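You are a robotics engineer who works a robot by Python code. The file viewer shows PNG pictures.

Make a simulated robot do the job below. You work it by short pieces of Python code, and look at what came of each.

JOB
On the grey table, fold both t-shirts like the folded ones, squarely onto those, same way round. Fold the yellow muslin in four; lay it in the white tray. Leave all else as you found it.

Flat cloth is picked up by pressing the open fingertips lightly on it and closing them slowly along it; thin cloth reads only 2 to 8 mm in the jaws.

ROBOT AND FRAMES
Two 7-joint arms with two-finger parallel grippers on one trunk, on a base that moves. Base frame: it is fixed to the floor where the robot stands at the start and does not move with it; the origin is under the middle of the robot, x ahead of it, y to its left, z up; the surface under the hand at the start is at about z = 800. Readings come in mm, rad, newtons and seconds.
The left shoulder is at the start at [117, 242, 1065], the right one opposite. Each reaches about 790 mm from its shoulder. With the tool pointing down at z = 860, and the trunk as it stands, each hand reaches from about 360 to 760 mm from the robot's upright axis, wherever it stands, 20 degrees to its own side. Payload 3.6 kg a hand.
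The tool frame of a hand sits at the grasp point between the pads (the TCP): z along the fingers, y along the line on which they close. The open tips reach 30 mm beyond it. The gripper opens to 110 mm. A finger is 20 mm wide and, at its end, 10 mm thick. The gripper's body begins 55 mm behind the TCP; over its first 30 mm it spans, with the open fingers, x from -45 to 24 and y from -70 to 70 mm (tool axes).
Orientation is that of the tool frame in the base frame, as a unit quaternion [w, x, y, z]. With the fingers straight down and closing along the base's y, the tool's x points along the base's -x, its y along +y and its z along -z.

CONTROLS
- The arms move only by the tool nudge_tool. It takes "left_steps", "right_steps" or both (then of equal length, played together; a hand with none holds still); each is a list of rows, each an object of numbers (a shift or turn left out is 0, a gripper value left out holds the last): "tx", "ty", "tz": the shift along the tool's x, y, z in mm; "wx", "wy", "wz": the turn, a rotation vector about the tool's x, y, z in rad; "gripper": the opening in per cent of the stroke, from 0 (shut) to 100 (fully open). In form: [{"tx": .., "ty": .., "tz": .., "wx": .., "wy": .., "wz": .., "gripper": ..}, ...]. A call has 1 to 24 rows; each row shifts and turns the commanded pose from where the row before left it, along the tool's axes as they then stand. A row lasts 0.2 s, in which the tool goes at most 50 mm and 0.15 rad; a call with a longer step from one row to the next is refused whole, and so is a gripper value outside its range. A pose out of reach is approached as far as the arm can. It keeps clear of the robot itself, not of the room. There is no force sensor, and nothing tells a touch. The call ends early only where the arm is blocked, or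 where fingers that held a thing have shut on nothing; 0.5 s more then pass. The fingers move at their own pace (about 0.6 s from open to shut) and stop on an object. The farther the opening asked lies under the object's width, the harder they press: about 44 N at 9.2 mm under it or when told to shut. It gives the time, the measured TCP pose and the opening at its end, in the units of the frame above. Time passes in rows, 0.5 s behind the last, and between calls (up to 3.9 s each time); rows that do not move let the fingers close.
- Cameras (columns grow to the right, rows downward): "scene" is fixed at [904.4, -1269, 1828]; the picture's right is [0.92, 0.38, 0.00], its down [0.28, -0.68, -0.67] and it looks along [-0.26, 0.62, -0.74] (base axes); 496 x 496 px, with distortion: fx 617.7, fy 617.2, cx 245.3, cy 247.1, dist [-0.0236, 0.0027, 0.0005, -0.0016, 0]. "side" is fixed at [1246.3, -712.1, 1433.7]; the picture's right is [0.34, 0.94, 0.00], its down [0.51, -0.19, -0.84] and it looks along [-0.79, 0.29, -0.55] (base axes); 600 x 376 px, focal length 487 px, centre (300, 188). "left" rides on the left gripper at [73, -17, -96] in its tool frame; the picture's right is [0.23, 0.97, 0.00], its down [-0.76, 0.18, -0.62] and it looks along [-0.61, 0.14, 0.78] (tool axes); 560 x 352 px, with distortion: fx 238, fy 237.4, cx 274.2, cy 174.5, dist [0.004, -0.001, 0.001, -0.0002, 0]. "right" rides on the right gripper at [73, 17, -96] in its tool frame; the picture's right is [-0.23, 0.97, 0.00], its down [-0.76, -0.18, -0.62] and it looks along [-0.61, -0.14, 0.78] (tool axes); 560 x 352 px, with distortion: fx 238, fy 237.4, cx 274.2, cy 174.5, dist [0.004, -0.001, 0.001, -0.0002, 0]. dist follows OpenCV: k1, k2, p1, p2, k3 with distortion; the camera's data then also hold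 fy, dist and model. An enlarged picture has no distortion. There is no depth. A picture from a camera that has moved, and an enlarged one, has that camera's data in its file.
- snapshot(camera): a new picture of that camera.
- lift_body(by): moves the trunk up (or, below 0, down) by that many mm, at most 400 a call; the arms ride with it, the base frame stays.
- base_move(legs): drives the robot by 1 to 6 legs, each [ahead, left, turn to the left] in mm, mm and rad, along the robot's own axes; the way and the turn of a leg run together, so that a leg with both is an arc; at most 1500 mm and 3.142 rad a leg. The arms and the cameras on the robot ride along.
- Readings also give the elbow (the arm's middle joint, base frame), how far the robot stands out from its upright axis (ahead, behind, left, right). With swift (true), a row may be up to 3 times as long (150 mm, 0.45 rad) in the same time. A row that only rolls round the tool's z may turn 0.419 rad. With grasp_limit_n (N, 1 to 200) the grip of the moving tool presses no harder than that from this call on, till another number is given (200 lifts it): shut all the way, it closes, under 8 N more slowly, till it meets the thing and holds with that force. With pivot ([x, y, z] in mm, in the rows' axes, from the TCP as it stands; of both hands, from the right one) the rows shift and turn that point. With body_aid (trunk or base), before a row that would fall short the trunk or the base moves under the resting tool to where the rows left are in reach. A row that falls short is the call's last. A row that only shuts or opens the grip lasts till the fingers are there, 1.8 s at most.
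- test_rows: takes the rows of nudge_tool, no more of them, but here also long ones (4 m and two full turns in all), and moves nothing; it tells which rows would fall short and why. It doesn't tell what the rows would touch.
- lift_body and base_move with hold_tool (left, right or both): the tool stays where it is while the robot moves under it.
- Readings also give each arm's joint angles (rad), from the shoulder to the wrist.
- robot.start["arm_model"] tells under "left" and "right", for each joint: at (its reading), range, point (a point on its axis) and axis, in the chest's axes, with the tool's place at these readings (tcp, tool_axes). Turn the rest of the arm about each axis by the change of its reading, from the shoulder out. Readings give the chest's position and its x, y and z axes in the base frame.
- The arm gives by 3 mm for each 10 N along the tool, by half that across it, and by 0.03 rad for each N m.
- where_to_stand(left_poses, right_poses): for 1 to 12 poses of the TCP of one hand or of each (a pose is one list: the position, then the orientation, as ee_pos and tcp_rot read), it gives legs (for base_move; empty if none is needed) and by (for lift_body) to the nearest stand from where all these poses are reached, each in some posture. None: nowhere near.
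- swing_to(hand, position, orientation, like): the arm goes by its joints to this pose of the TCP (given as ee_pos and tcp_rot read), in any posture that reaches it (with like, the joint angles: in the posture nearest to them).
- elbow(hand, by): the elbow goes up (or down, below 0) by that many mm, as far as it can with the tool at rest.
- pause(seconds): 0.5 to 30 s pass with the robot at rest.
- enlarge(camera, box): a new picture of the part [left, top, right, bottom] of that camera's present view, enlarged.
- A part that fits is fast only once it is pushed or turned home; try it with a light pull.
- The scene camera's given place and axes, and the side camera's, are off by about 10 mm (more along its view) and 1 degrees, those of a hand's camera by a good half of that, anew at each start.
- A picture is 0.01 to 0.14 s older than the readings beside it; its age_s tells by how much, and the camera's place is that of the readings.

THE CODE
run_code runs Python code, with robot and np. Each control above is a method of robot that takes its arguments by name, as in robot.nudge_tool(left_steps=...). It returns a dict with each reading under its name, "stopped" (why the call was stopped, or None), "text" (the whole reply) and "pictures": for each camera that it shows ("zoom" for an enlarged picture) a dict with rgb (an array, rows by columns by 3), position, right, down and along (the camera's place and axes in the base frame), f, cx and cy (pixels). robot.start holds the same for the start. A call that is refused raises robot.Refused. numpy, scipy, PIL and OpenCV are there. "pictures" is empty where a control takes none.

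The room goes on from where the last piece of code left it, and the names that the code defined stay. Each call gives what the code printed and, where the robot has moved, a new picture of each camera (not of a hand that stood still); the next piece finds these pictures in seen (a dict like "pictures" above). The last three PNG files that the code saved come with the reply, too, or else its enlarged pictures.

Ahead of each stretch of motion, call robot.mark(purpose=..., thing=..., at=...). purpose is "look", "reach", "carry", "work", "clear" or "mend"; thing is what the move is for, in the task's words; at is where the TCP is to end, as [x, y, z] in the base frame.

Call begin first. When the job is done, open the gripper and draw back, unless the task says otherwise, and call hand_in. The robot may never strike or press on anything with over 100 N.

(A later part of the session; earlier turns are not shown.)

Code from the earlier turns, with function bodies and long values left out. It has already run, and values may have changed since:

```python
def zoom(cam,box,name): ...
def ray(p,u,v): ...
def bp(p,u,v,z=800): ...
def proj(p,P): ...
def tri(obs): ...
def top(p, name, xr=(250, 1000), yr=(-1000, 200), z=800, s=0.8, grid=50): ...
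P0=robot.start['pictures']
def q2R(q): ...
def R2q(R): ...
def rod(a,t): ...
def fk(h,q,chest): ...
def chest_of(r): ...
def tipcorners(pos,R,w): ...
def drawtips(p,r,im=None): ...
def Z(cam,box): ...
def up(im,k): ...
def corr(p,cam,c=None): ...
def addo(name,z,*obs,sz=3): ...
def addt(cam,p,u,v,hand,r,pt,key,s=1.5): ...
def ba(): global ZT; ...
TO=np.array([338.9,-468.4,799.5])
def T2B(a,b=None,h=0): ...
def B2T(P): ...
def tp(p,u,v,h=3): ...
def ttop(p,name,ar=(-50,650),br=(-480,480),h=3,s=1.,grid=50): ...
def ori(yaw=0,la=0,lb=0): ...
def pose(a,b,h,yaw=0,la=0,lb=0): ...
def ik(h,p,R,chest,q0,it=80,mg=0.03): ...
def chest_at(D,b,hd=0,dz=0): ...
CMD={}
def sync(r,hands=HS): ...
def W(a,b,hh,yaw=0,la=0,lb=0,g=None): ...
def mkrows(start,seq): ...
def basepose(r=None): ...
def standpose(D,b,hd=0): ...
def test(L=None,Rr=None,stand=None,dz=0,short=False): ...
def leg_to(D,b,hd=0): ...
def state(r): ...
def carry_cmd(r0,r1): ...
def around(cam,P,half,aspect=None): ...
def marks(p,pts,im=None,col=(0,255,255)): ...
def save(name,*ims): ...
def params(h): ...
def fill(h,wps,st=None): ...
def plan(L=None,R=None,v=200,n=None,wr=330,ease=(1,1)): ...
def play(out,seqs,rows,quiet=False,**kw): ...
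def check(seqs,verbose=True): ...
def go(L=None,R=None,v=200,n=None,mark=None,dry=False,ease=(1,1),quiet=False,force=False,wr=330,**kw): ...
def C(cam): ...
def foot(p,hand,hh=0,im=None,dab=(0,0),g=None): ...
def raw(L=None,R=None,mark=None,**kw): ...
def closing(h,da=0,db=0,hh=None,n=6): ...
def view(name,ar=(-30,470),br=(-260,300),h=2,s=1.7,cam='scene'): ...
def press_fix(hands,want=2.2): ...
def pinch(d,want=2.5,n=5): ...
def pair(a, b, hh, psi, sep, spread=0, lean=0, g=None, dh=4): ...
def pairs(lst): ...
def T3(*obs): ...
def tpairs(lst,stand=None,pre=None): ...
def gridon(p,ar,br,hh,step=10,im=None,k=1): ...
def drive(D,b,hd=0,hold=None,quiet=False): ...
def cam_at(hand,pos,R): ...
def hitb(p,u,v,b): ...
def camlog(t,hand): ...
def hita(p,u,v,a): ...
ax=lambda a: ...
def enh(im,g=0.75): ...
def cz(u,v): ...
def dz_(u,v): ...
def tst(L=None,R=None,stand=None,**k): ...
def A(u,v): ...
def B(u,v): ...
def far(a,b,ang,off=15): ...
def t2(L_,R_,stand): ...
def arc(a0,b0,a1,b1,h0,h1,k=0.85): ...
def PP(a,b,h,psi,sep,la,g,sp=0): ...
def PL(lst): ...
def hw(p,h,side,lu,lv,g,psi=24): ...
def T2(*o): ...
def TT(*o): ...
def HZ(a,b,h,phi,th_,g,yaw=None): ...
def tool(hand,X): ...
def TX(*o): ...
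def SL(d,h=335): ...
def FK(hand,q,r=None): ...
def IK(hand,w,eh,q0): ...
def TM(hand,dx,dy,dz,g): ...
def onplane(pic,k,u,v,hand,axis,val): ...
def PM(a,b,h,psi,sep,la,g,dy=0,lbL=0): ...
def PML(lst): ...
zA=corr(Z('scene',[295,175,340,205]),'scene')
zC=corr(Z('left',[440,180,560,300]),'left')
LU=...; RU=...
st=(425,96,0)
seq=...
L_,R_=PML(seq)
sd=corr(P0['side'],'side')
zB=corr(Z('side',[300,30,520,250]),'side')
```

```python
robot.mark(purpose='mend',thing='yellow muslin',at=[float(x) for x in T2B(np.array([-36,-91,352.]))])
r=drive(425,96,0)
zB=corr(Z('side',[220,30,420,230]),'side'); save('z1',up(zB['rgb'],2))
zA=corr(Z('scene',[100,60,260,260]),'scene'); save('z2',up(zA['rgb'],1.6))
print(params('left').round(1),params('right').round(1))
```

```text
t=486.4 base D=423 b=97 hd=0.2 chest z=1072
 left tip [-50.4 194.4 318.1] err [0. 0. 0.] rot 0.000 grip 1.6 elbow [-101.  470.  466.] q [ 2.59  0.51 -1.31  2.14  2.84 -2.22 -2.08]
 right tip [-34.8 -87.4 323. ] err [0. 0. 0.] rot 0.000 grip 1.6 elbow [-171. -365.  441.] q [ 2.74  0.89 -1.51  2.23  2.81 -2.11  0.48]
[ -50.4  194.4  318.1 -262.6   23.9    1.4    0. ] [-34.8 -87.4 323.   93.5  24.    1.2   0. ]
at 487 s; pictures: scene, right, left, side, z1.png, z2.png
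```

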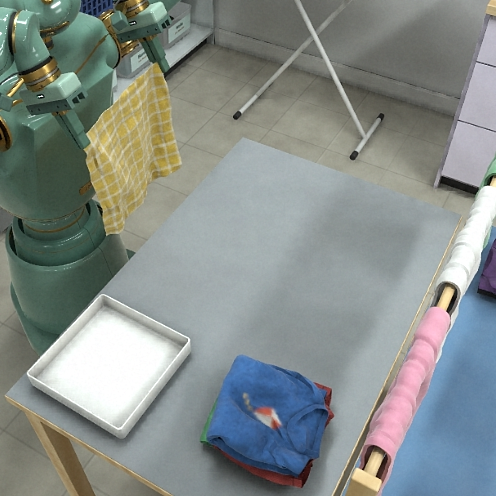

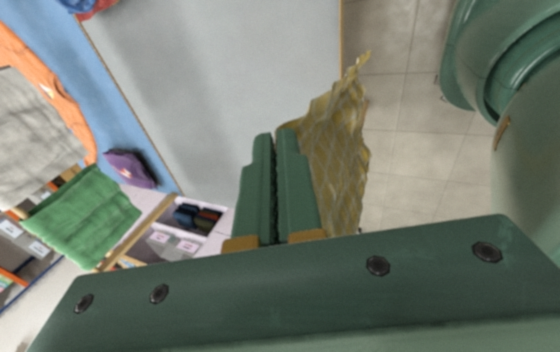

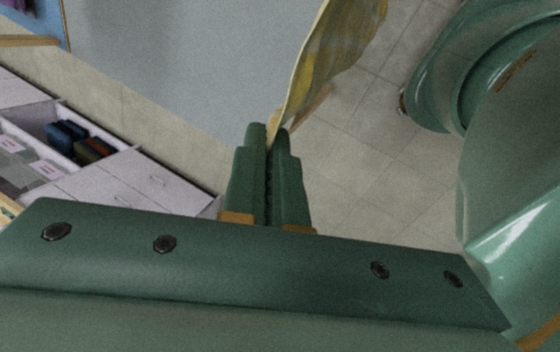

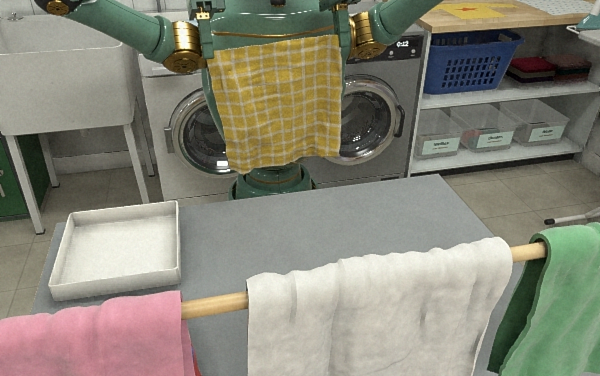

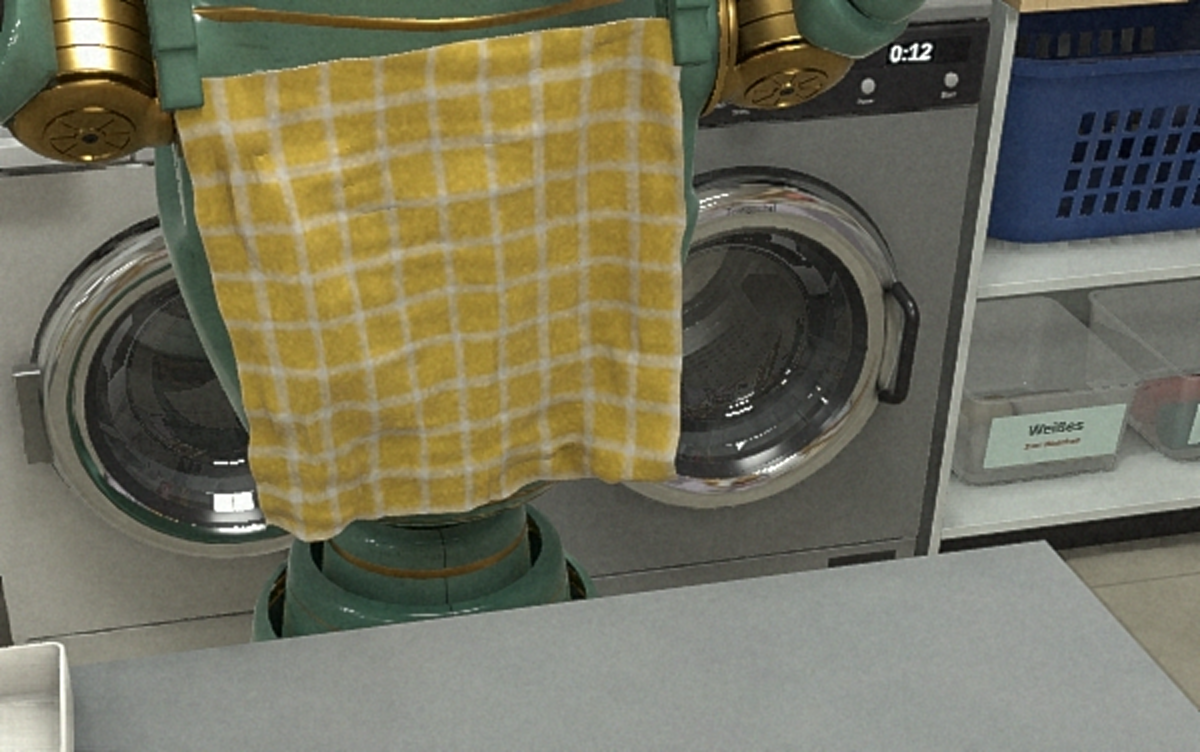

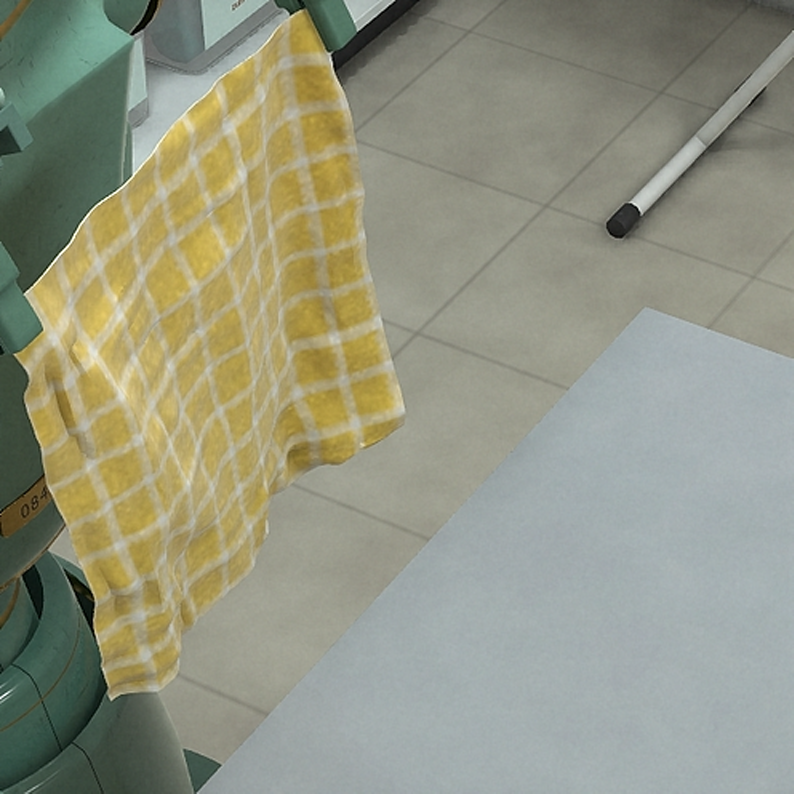

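```python
print('C1',TT((zA,1.6,405,420),(zB,2,678,478)),'b',TT((zA,1.6,345,463),(zB,2,612,484)),'C3',TT((zA,1.6,108,697),(zB,2,265,522)),'C3b',TT((zA,1.6,160,691),(zB,2,308,541)))
print('edge',tp(zA,430/1.6,540/1.6,0),tp(zA,260/1.6,725/1.6,0))
zB2=corr(Z('side',[275,130,350,178]),'side'); save('z1',up(zB2['rgb'],1.6))
zA2=corr(Z('scene',[140,140,195,195]),'scene'); save('z2',up(zA2['rgb'],1.5))
```

```text
C1 (array([-28., 198.,  64.]), [[-0.2, 2.4], [1.0, -1.6]]) b (array([-46., 159.,  53.]), [[-0.0, 0.8], [0.3, -0.5]]) C3 (array([-53., -64.,  50.]), [[-0.0, -0.9], [-0.3, 0.5]]) C3b (array([-36., -40.,  42.]), [[-0.0, -1.3], [-0.5, 0.8]])
edge [  1.  174.2   0. ] [ 1.3 -5.4  0. ]
at 488 s; pictures: z1.png, z2.png
```

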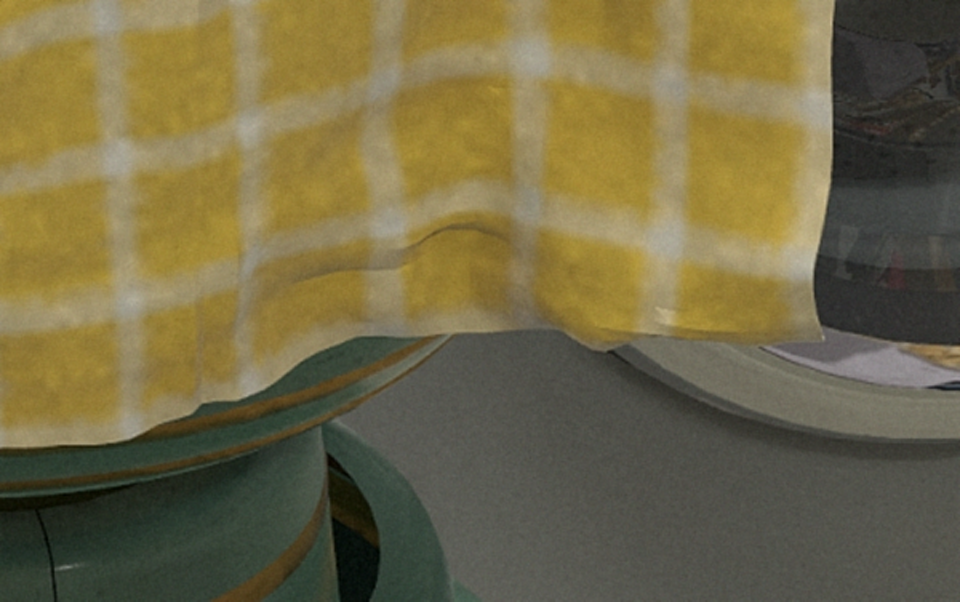

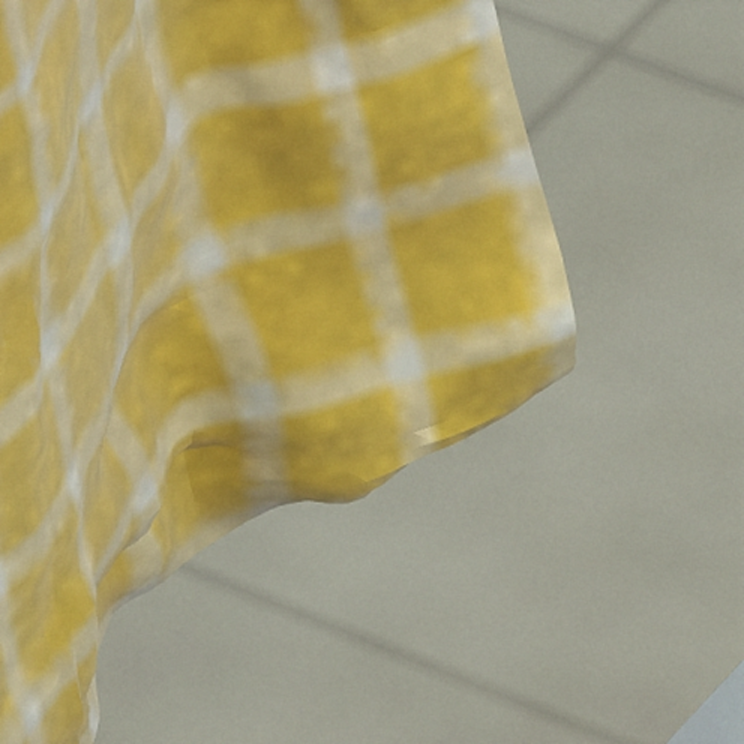

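```python
seq=[(-42,53,235,3,282,17,0,4),(-36,53,155,3,282,11,0,4),(20,55,108,3,282,10,0,6),(120,60,68,3,282,12,0,10),(230,66,44,3,282,14,0,16),(305,70,36,3,282,19,0,22)]
L_,R_=PML(seq)
r=go(L=L_,R=R_,v=150,mark=('mend','yellow muslin'))
zB=corr(Z('side',[190,160,400,270]),'side'); save('z1',up(zB['rgb'],2.4))
zA=corr(Z('scene',[130,170,310,350]),'scene'); save('z2',up(zA['rgb'],2))
```

```text
20 rows
t=492.7 base D=423 b=97 hd=0.2 chest z=1072
 left tip [296.8 210.3  33.8] err [-0.8 -0.5 -2.2] rot 0.004 grip 1.6 elbow [ -1. 385. 212.] q [ 1.64  0.23 -1.24  1.05  1.57 -1.78 -2.96]
 right tip [311.3 -70.5  38.9] err [-1.1  0.1 -1.6] rot 0.007 grip 1.6 elbow [  -5. -229.  248.] q [ 1.77  0.38 -1.5   1.04  1.76 -1.56 -0.48]
at 493 s; pictures: scene, right, left, side, z1.png, z2.png
```

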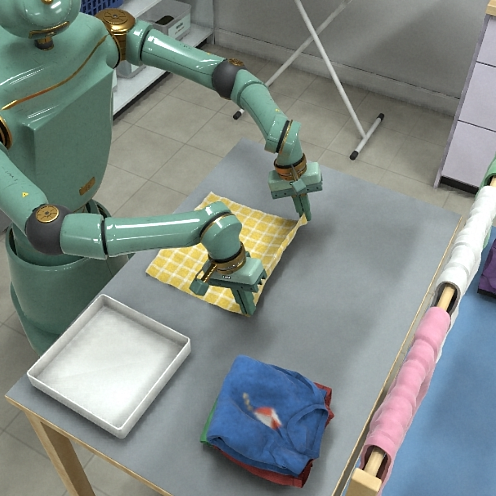

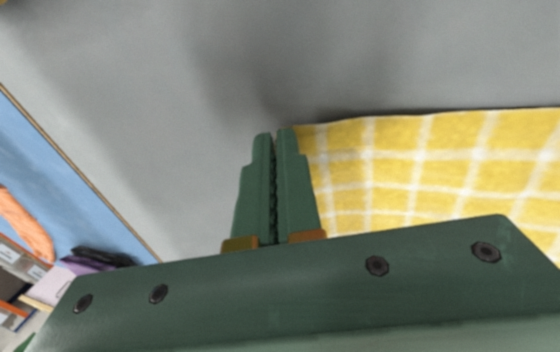

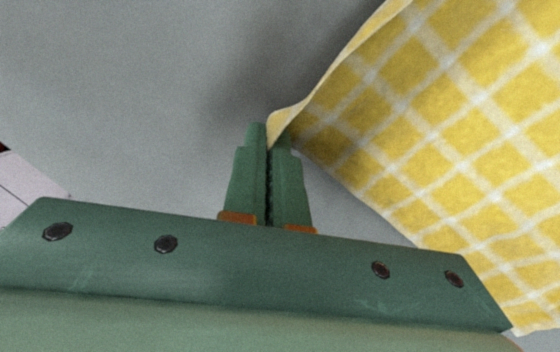

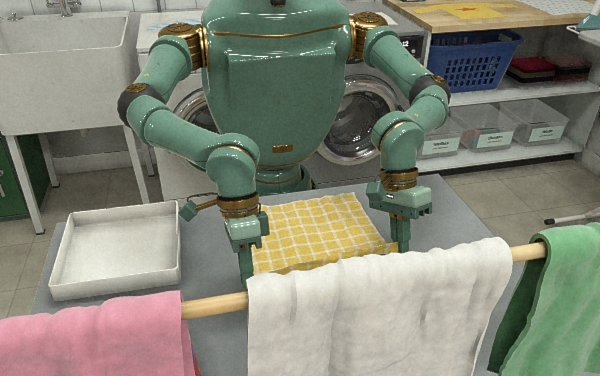

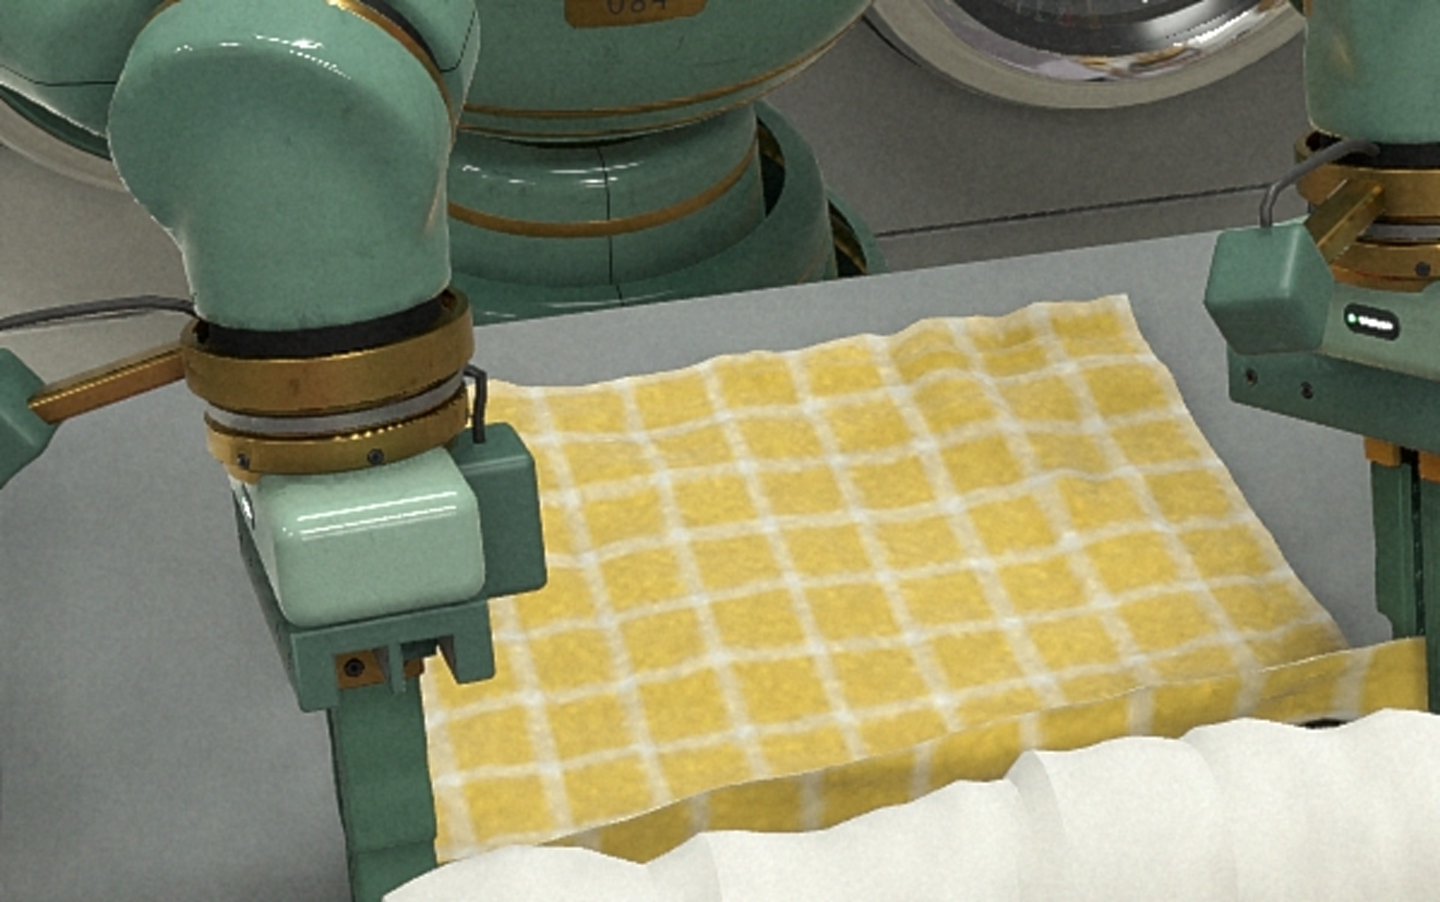

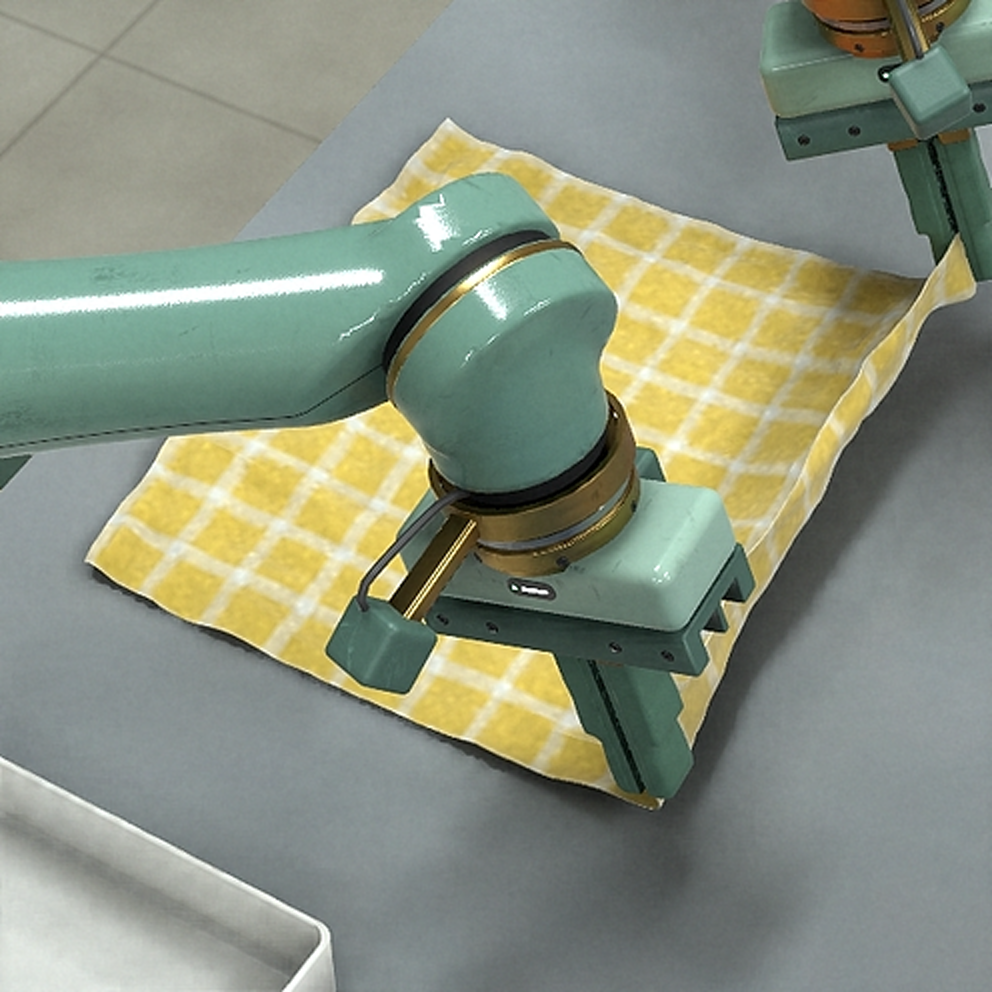

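```python
print('C1',TT((zA,2,447,118),(zB,2.4,1127,294)),tp(zA,447/2,118/2,6))
print('C3',[tp(zA,84/2,562/2,h) for h in (2,8,14)])
print('near edge',[tp(zB,u/2.4,v/2.4,4) for u,v in ((540,388),(710,360),(880,335),(1040,302))])
print('left edge',[tp(zA,u/2,v/2,4) for u,v in ((550,162),(650,203),(750,238),(850,265))])
print('right edge',[tp(zA,u/2,v/2,4) for u,v in ((200,622),(300,665),(440,730),(520,765))])
ttop(zA,'z1',(0,360),(-130,260),4,2.4)
p,R,g=CMD['left']; print((proj(zA,p+R@np.array([0,-10,30]))*2).round(0)); p,R,g=CMD['right']; print((proj(zA,p+R@np.array([10,0,30]))*2).round(0))
```

```text
C1 (array([ 45., 210.,   7.]), [[0.0, -0.1], [-0.1, 0.1]]) [ 44.3 210.5   6. ]
C3 [array([ 53.1, -78.2,   2. ]), array([ 56.7, -82. ,   8. ]), array([ 60.2, -85.7,  14. ])]
near edge [array([49.1,  6.3,  4. ]), array([46.2, 64.1,  4. ]), array([ 45. , 122.8,   4. ]), array([ 38.3, 181. ,   4. ])]
left edge [array([ 97.4, 210.6,   4. ]), array([148.3, 209.8,   4. ]), array([196.4, 212.4,   4. ]), array([241.4, 219.2,   4. ])]
right edge [array([111.2, -81.9,   4. ]), array([156.6, -80.5,   4. ]), array([219.8, -80.4,   4. ]), array([254.5, -79.5,   4. ])]
[[990. 266.]]
[[655. 772.]]
at 493 s; pictures: z1.png
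```

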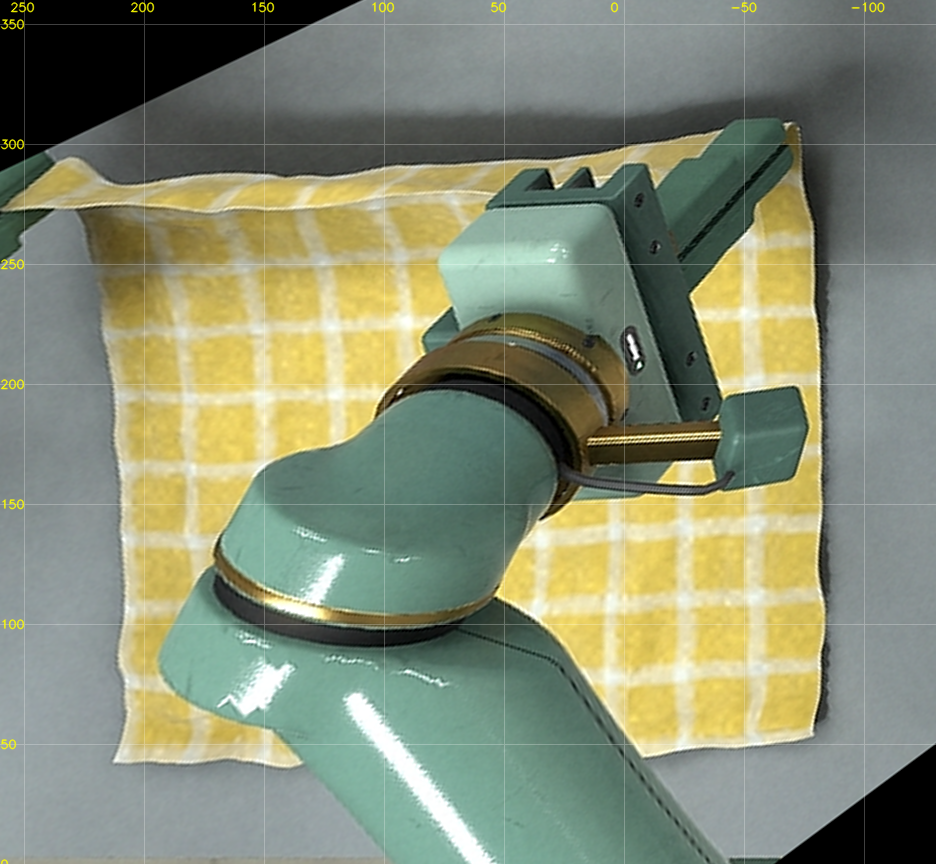

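```python
seq=[(277,69,84,3,282,17,0,17),(208,68,118,2.5,282,18,0,11),(135,67,103,2,281,23,0,6),(88,66,58,1.5,280,31,0,2),(67,66,20,1.5,279,36,0,0)]
L_,R_=PML(seq)
r=go(L=L_,R=R_,v=130,mark=('work','yellow muslin'))
zB=corr(Z('side',[200,165,390,270]),'side'); save('z1',up(zB['rgb'],2.4))
zA=corr(Z('scene',[125,170,265,310]),'scene'); save('z2',up(zA['rgb'],2))
```

```text
15 rows
t=496.3 base D=423 b=97 hd=0.2 chest z=1072
 left tip [ 62.6 205.5  20.6] err [-0.6  0.2  0.6] rot 0.005 grip 1.6 elbow [-42. 491. 188.] q [ 1.55  0.59 -1.56  2.35  1.43 -2.17 -2.26]
 right tip [ 69.7 -73.6  24.6] err [-0.8 -0.2  0.2] rot 0.008 grip 1.6 elbow [ -86. -363.  242.] q [ 1.75  0.88 -1.74  2.44  1.27 -1.77  0.6 ]
at 496 s; pictures: scene, right, left, side, z1.png, z2.png
```

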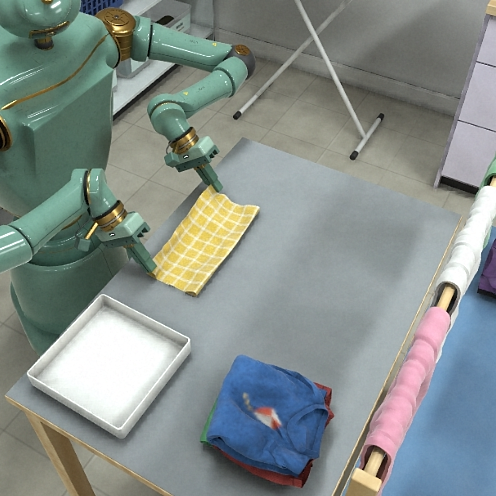

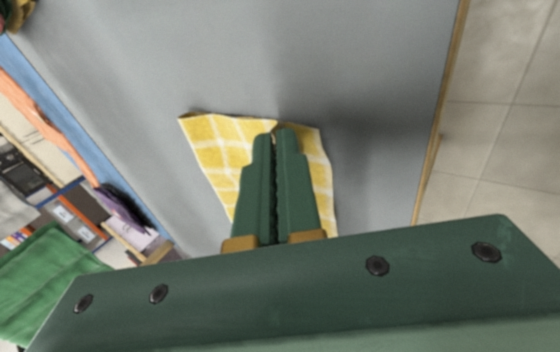

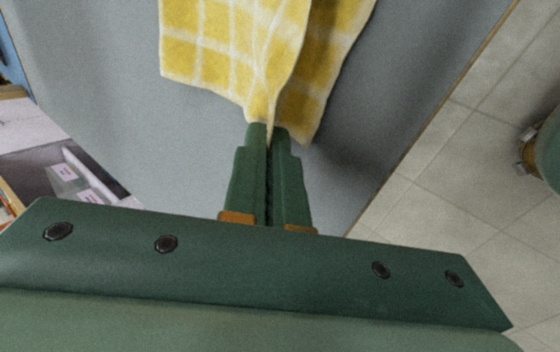

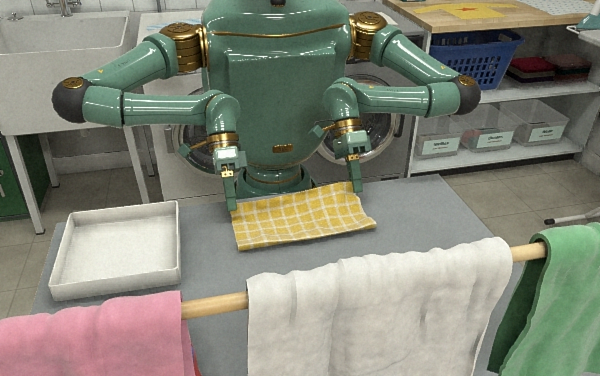

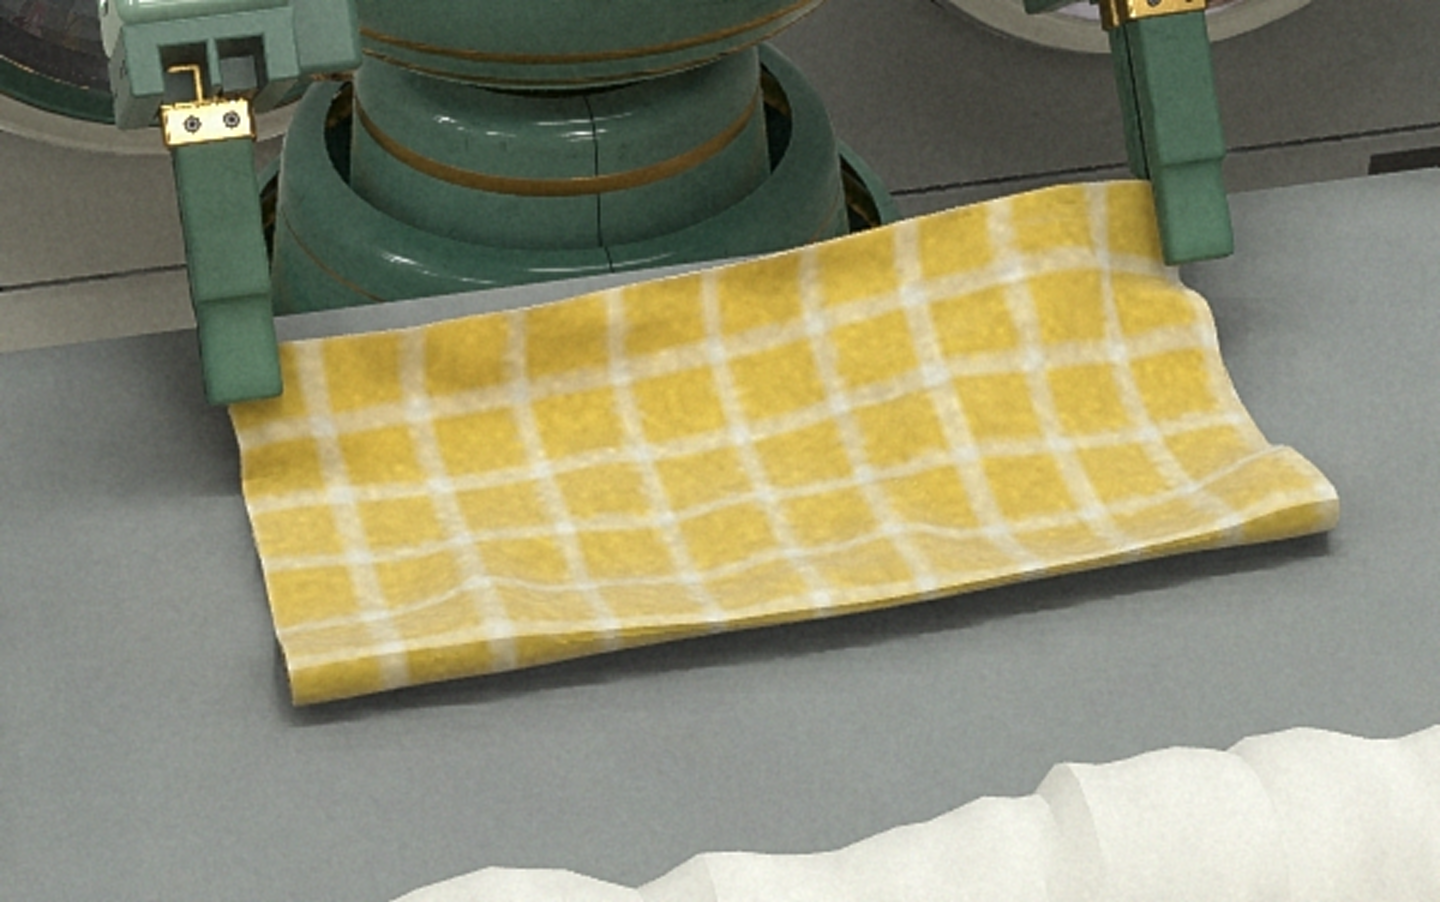

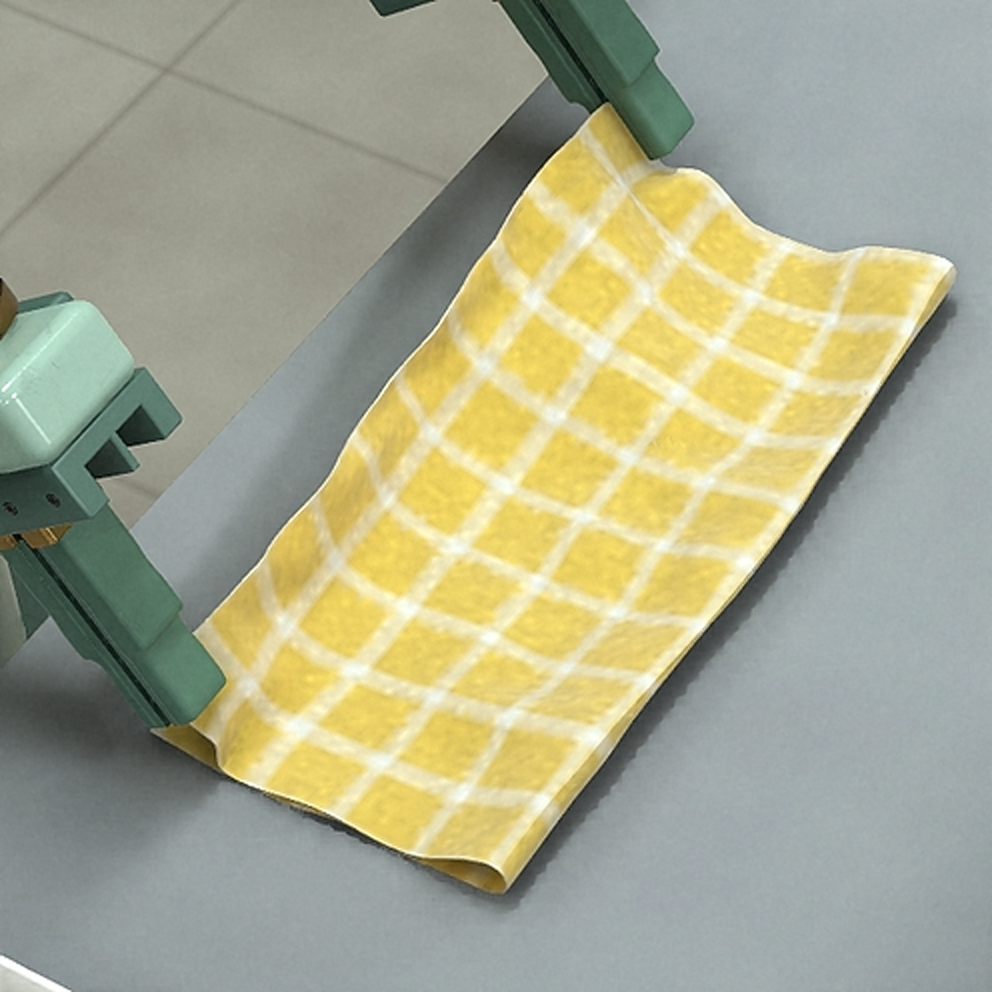

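```python
for nm,s,d in [('R2',(297,728),(343,497)),('R3',(382,762),(362,562)),('R4',(463,792),(381,615)),('R1',(250,688),(322,428)),('L2',(677,250),(1118,355)),('L3',(757,298),(1147,435)),('L4',(833,322),(1187,490)),('L1',(625,180),(1103,262)),('M2',(508,483),(742,436)),('M3',(580,516),(770,497)),('foldR',(506,885),(293,695)),('foldL',(956,268),(1338,510))]:
    print(nm,TT((zA,2,*s),(zB,2.4,*d)))
pl=corr(seen['left'],'left'); pr=corr(seen['right'],'right')
print('C1',tp(pl,309,146,6),'C3',tp(pr,320,129,6),tp(zA,150/2,730/2,5))
```

```text
R2 (array([ 93., -53.,  -3.]), [[0.0, 0.1], [0.0, -0.1]])
R3 (array([123., -52.,  -3.]), [[0.0, 0.5], [0.2, -0.4]])
R4 (array([152., -51.,   1.]), [[-0.1, -0.7], [-0.3, 0.5]])
R1 (array([ 79., -57.,  12.]), [[-0.0, -0.3], [-0.2, 0.3]])
L2 (array([ 91., 178.,   8.]), [[-0.0, 0.2], [0.1, -0.2]])
L3 (array([123., 177.,   2.]), [[-0.0, 0.2], [0.1, -0.1]])
L4 (array([151., 180.,   2.]), [[-0.0, 0.0], [0.0, -0.0]])
L1 (array([ 70., 180.,  28.]), [[-0.1, 1.5], [0.8, -1.2]])
M2 (array([96., 63.,  2.]), [[0.0, 0.5], [0.2, -0.4]])
M3 (array([122.,  65.,  -2.]), [[0.0, 0.2], [0.1, -0.1]])
foldR (array([186., -79.,   6.]), [[0.0, 0.0], [0.0, -0.0]])
foldL (array([179., 214.,  11.]), [[-0.0, 1.1], [0.6, -0.9]])
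C1 [ 40.7 203.9   6. ] C3 [ 53.3 -74.7   6. ] [ 58.5 -81.4   5. ]
at 496 s; pictures: none, as the robot has not moved
```

```python
def PQ(lst):
    return [(aL,205.5,h,-268,la,0.8,g) for aL,aR,h,la,g in lst],[(aR,-73.5,h+4.5,91.5,la,0.8,g) for aL,aR,h,la,g in lst]
L_,R_=PQ([(98,106,64,31,0),(150,158,108,24,0),(168,176,120,22,0)])
r=go(L=L_,R=R_,v=130,mark=('mend','yellow muslin'),quiet=True)
L_,R_=PQ([(130,140,92,25,0),(102,111,55,31,0),(81,89,28,35,0),(67,74,13,38,0)])
r=go(L=L_,R=R_,v=100,mark=('work','yellow muslin'))
zB=corr(Z('side',[200,165,390,270]),'side'); save('z1',up(zB['rgb'],2.4))
zA=corr(Z('scene',[125,170,265,310]),'scene'); save('z2',up(zA['rgb'],2))
```

```text
10 rows
t=501.1 base D=423 b=97 hd=0.2 chest z=1072
 left tip [ 65.9 205.5  13.3] err [-0.9 -0.1  0.5] rot 0.008 grip 1.6 elbow [-44. 491. 180.] q [ 1.52  0.59 -1.57  2.35  1.36 -2.17 -2.24]
 right tip [ 73.3 -73.8  17.3] err [-0.7 -0.4 -0.2] rot 0.005 grip 1.6 elbow [ -86. -363.  235.] q [ 1.72  0.88 -1.77  2.44  1.18 -1.76  0.62]
at 501 s; pictures: scene, right, left, side, z1.png, z2.png
```

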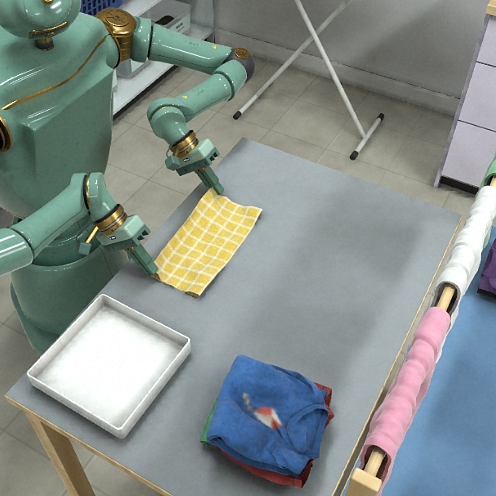

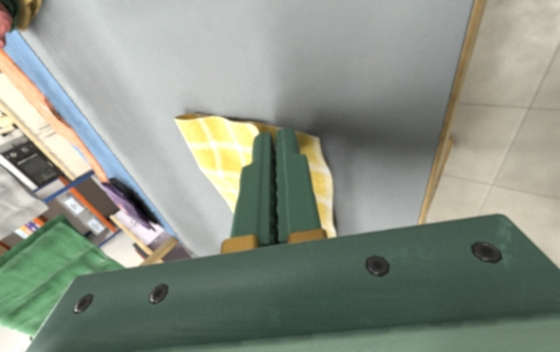

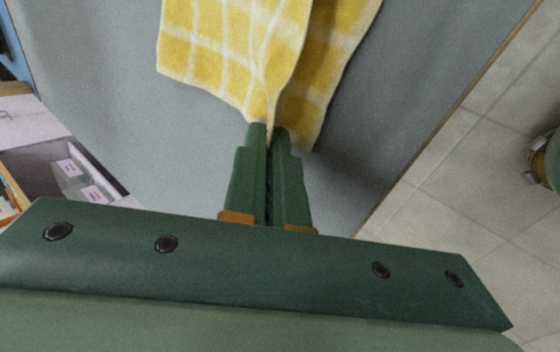

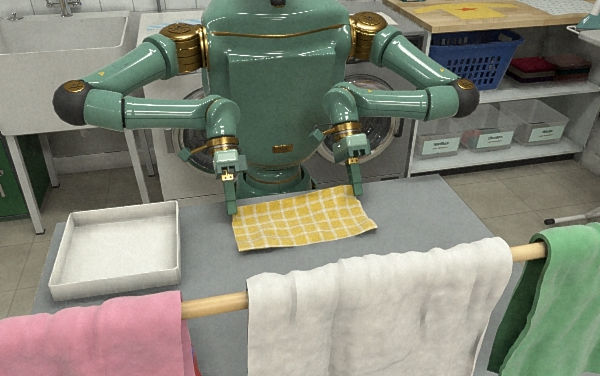

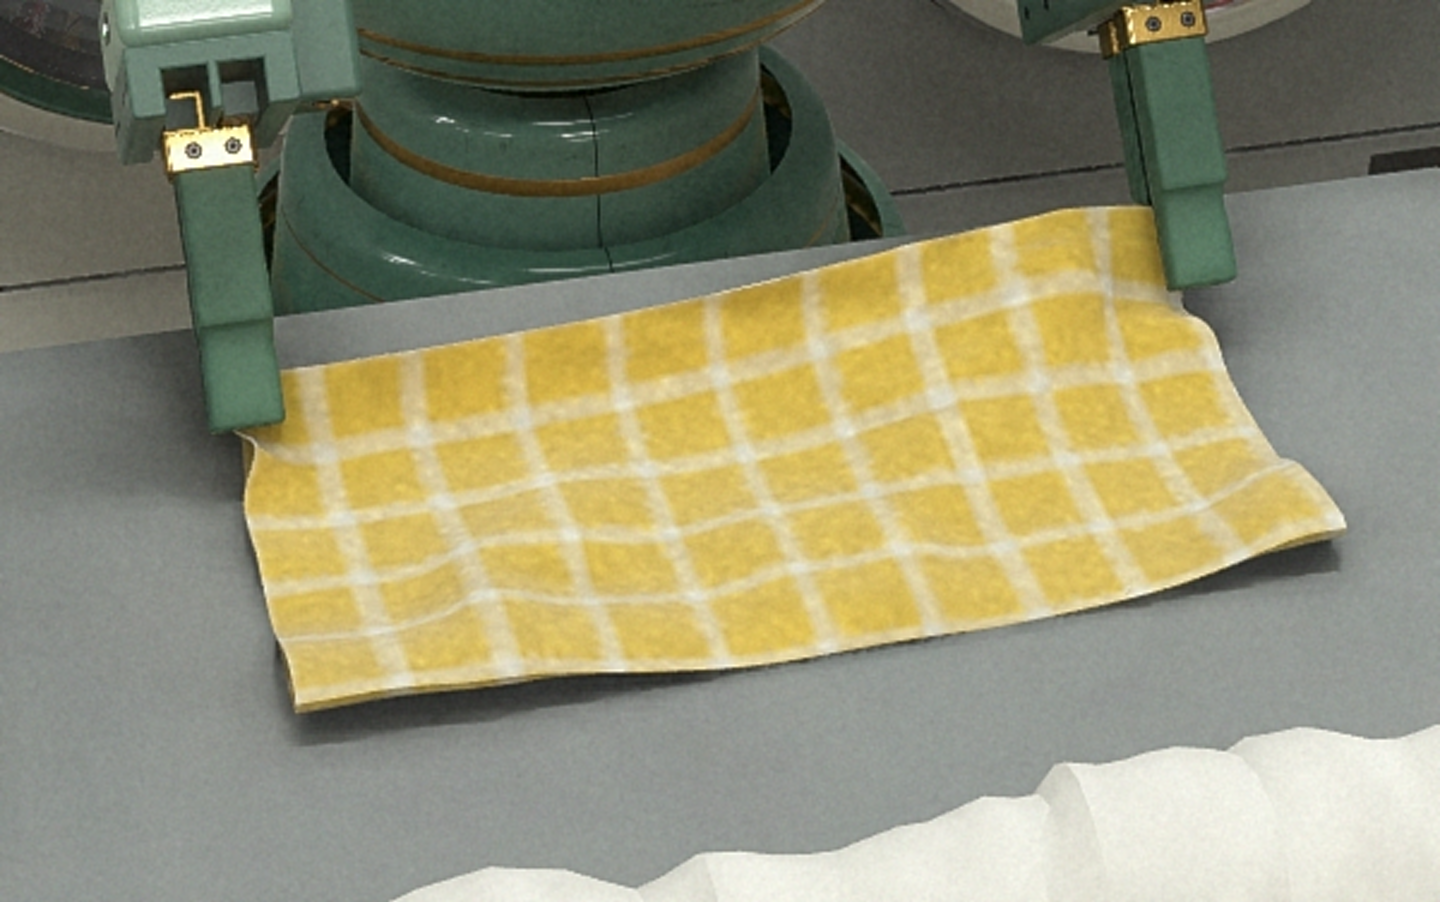

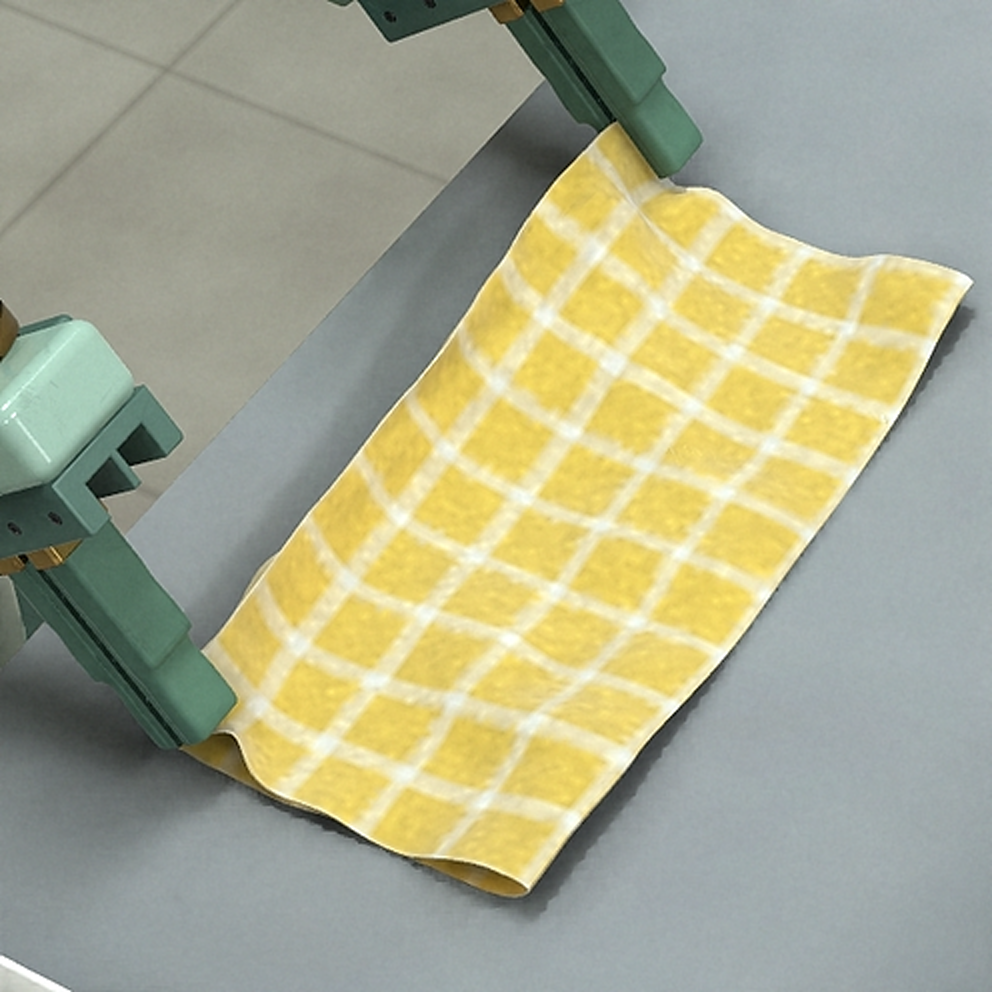

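```python
L_,R_=PQ([(66,73,14,38,12),(62,69,16,38,15),(52,59,22,38,16),(38,45,36,37,18),(34,41,62,32,24)])
r=raw(L=L_,R=R_,mark=('clear','yellow muslin'))
zB=corr(Z('side',[200,165,390,270]),'side'); save('z1',up(zB['rgb'],2.4))
zA=corr(Z('scene',[125,170,265,310]),'scene'); save('z2',up(zA['rgb'],2))
ttop(zA,'z3',(10,230),(-110,240),3,3.5)
def NF(b,h,lb,g,aN=62,aF=170,la=0,sp=0):
    return (aF,b,h,-180,la-sp,lb,g),(aN,b,h+4.5,0,la+sp,lb,g)
def NFL(lst):
    x=[NF(*w) for w in lst]; return [w[0] for w in x],[w[1] for w in x]
L_,R_=NFL([(205,60,0,30),(205,0,0,30),(160,90,0,0),(60,125,0,0),(-20,70,10,0),(-62,12,25,0)])
print(t2([(120,205,80,-225,15,0,28)]+L_,[(45,60,80,45,15,0,28)]+R_,None))
```

```text
5 rows
t=502.4 base D=423 b=97 hd=0.2 chest z=1071
 left tip [ 37.6 205.5  36.1] err [  1.4  -0.  -27.4] rot 0.091 grip 18.0 elbow [-37. 485. 196.] q [ 1.59  0.57 -1.57  2.46  1.54 -2.31 -2.07]
 right tip [ 54.3 -74.   31.2] err [ 10.9  -0.5 -36.9] rot 0.096 grip 17.6 elbow [ -86. -364.  242.] q [ 1.76  0.88 -1.76  2.51  1.26 -1.84  0.68]
left hand would fall short: row 6, 7 (row 6: joint 2 at its end (1 is at the shoulder); short by 22.0 mm and 0.035 rad; no clear posture reaches the last pose from here;
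at 502 s; pictures: scene, right, left, side, z1.png, z2.png, z3.png
```

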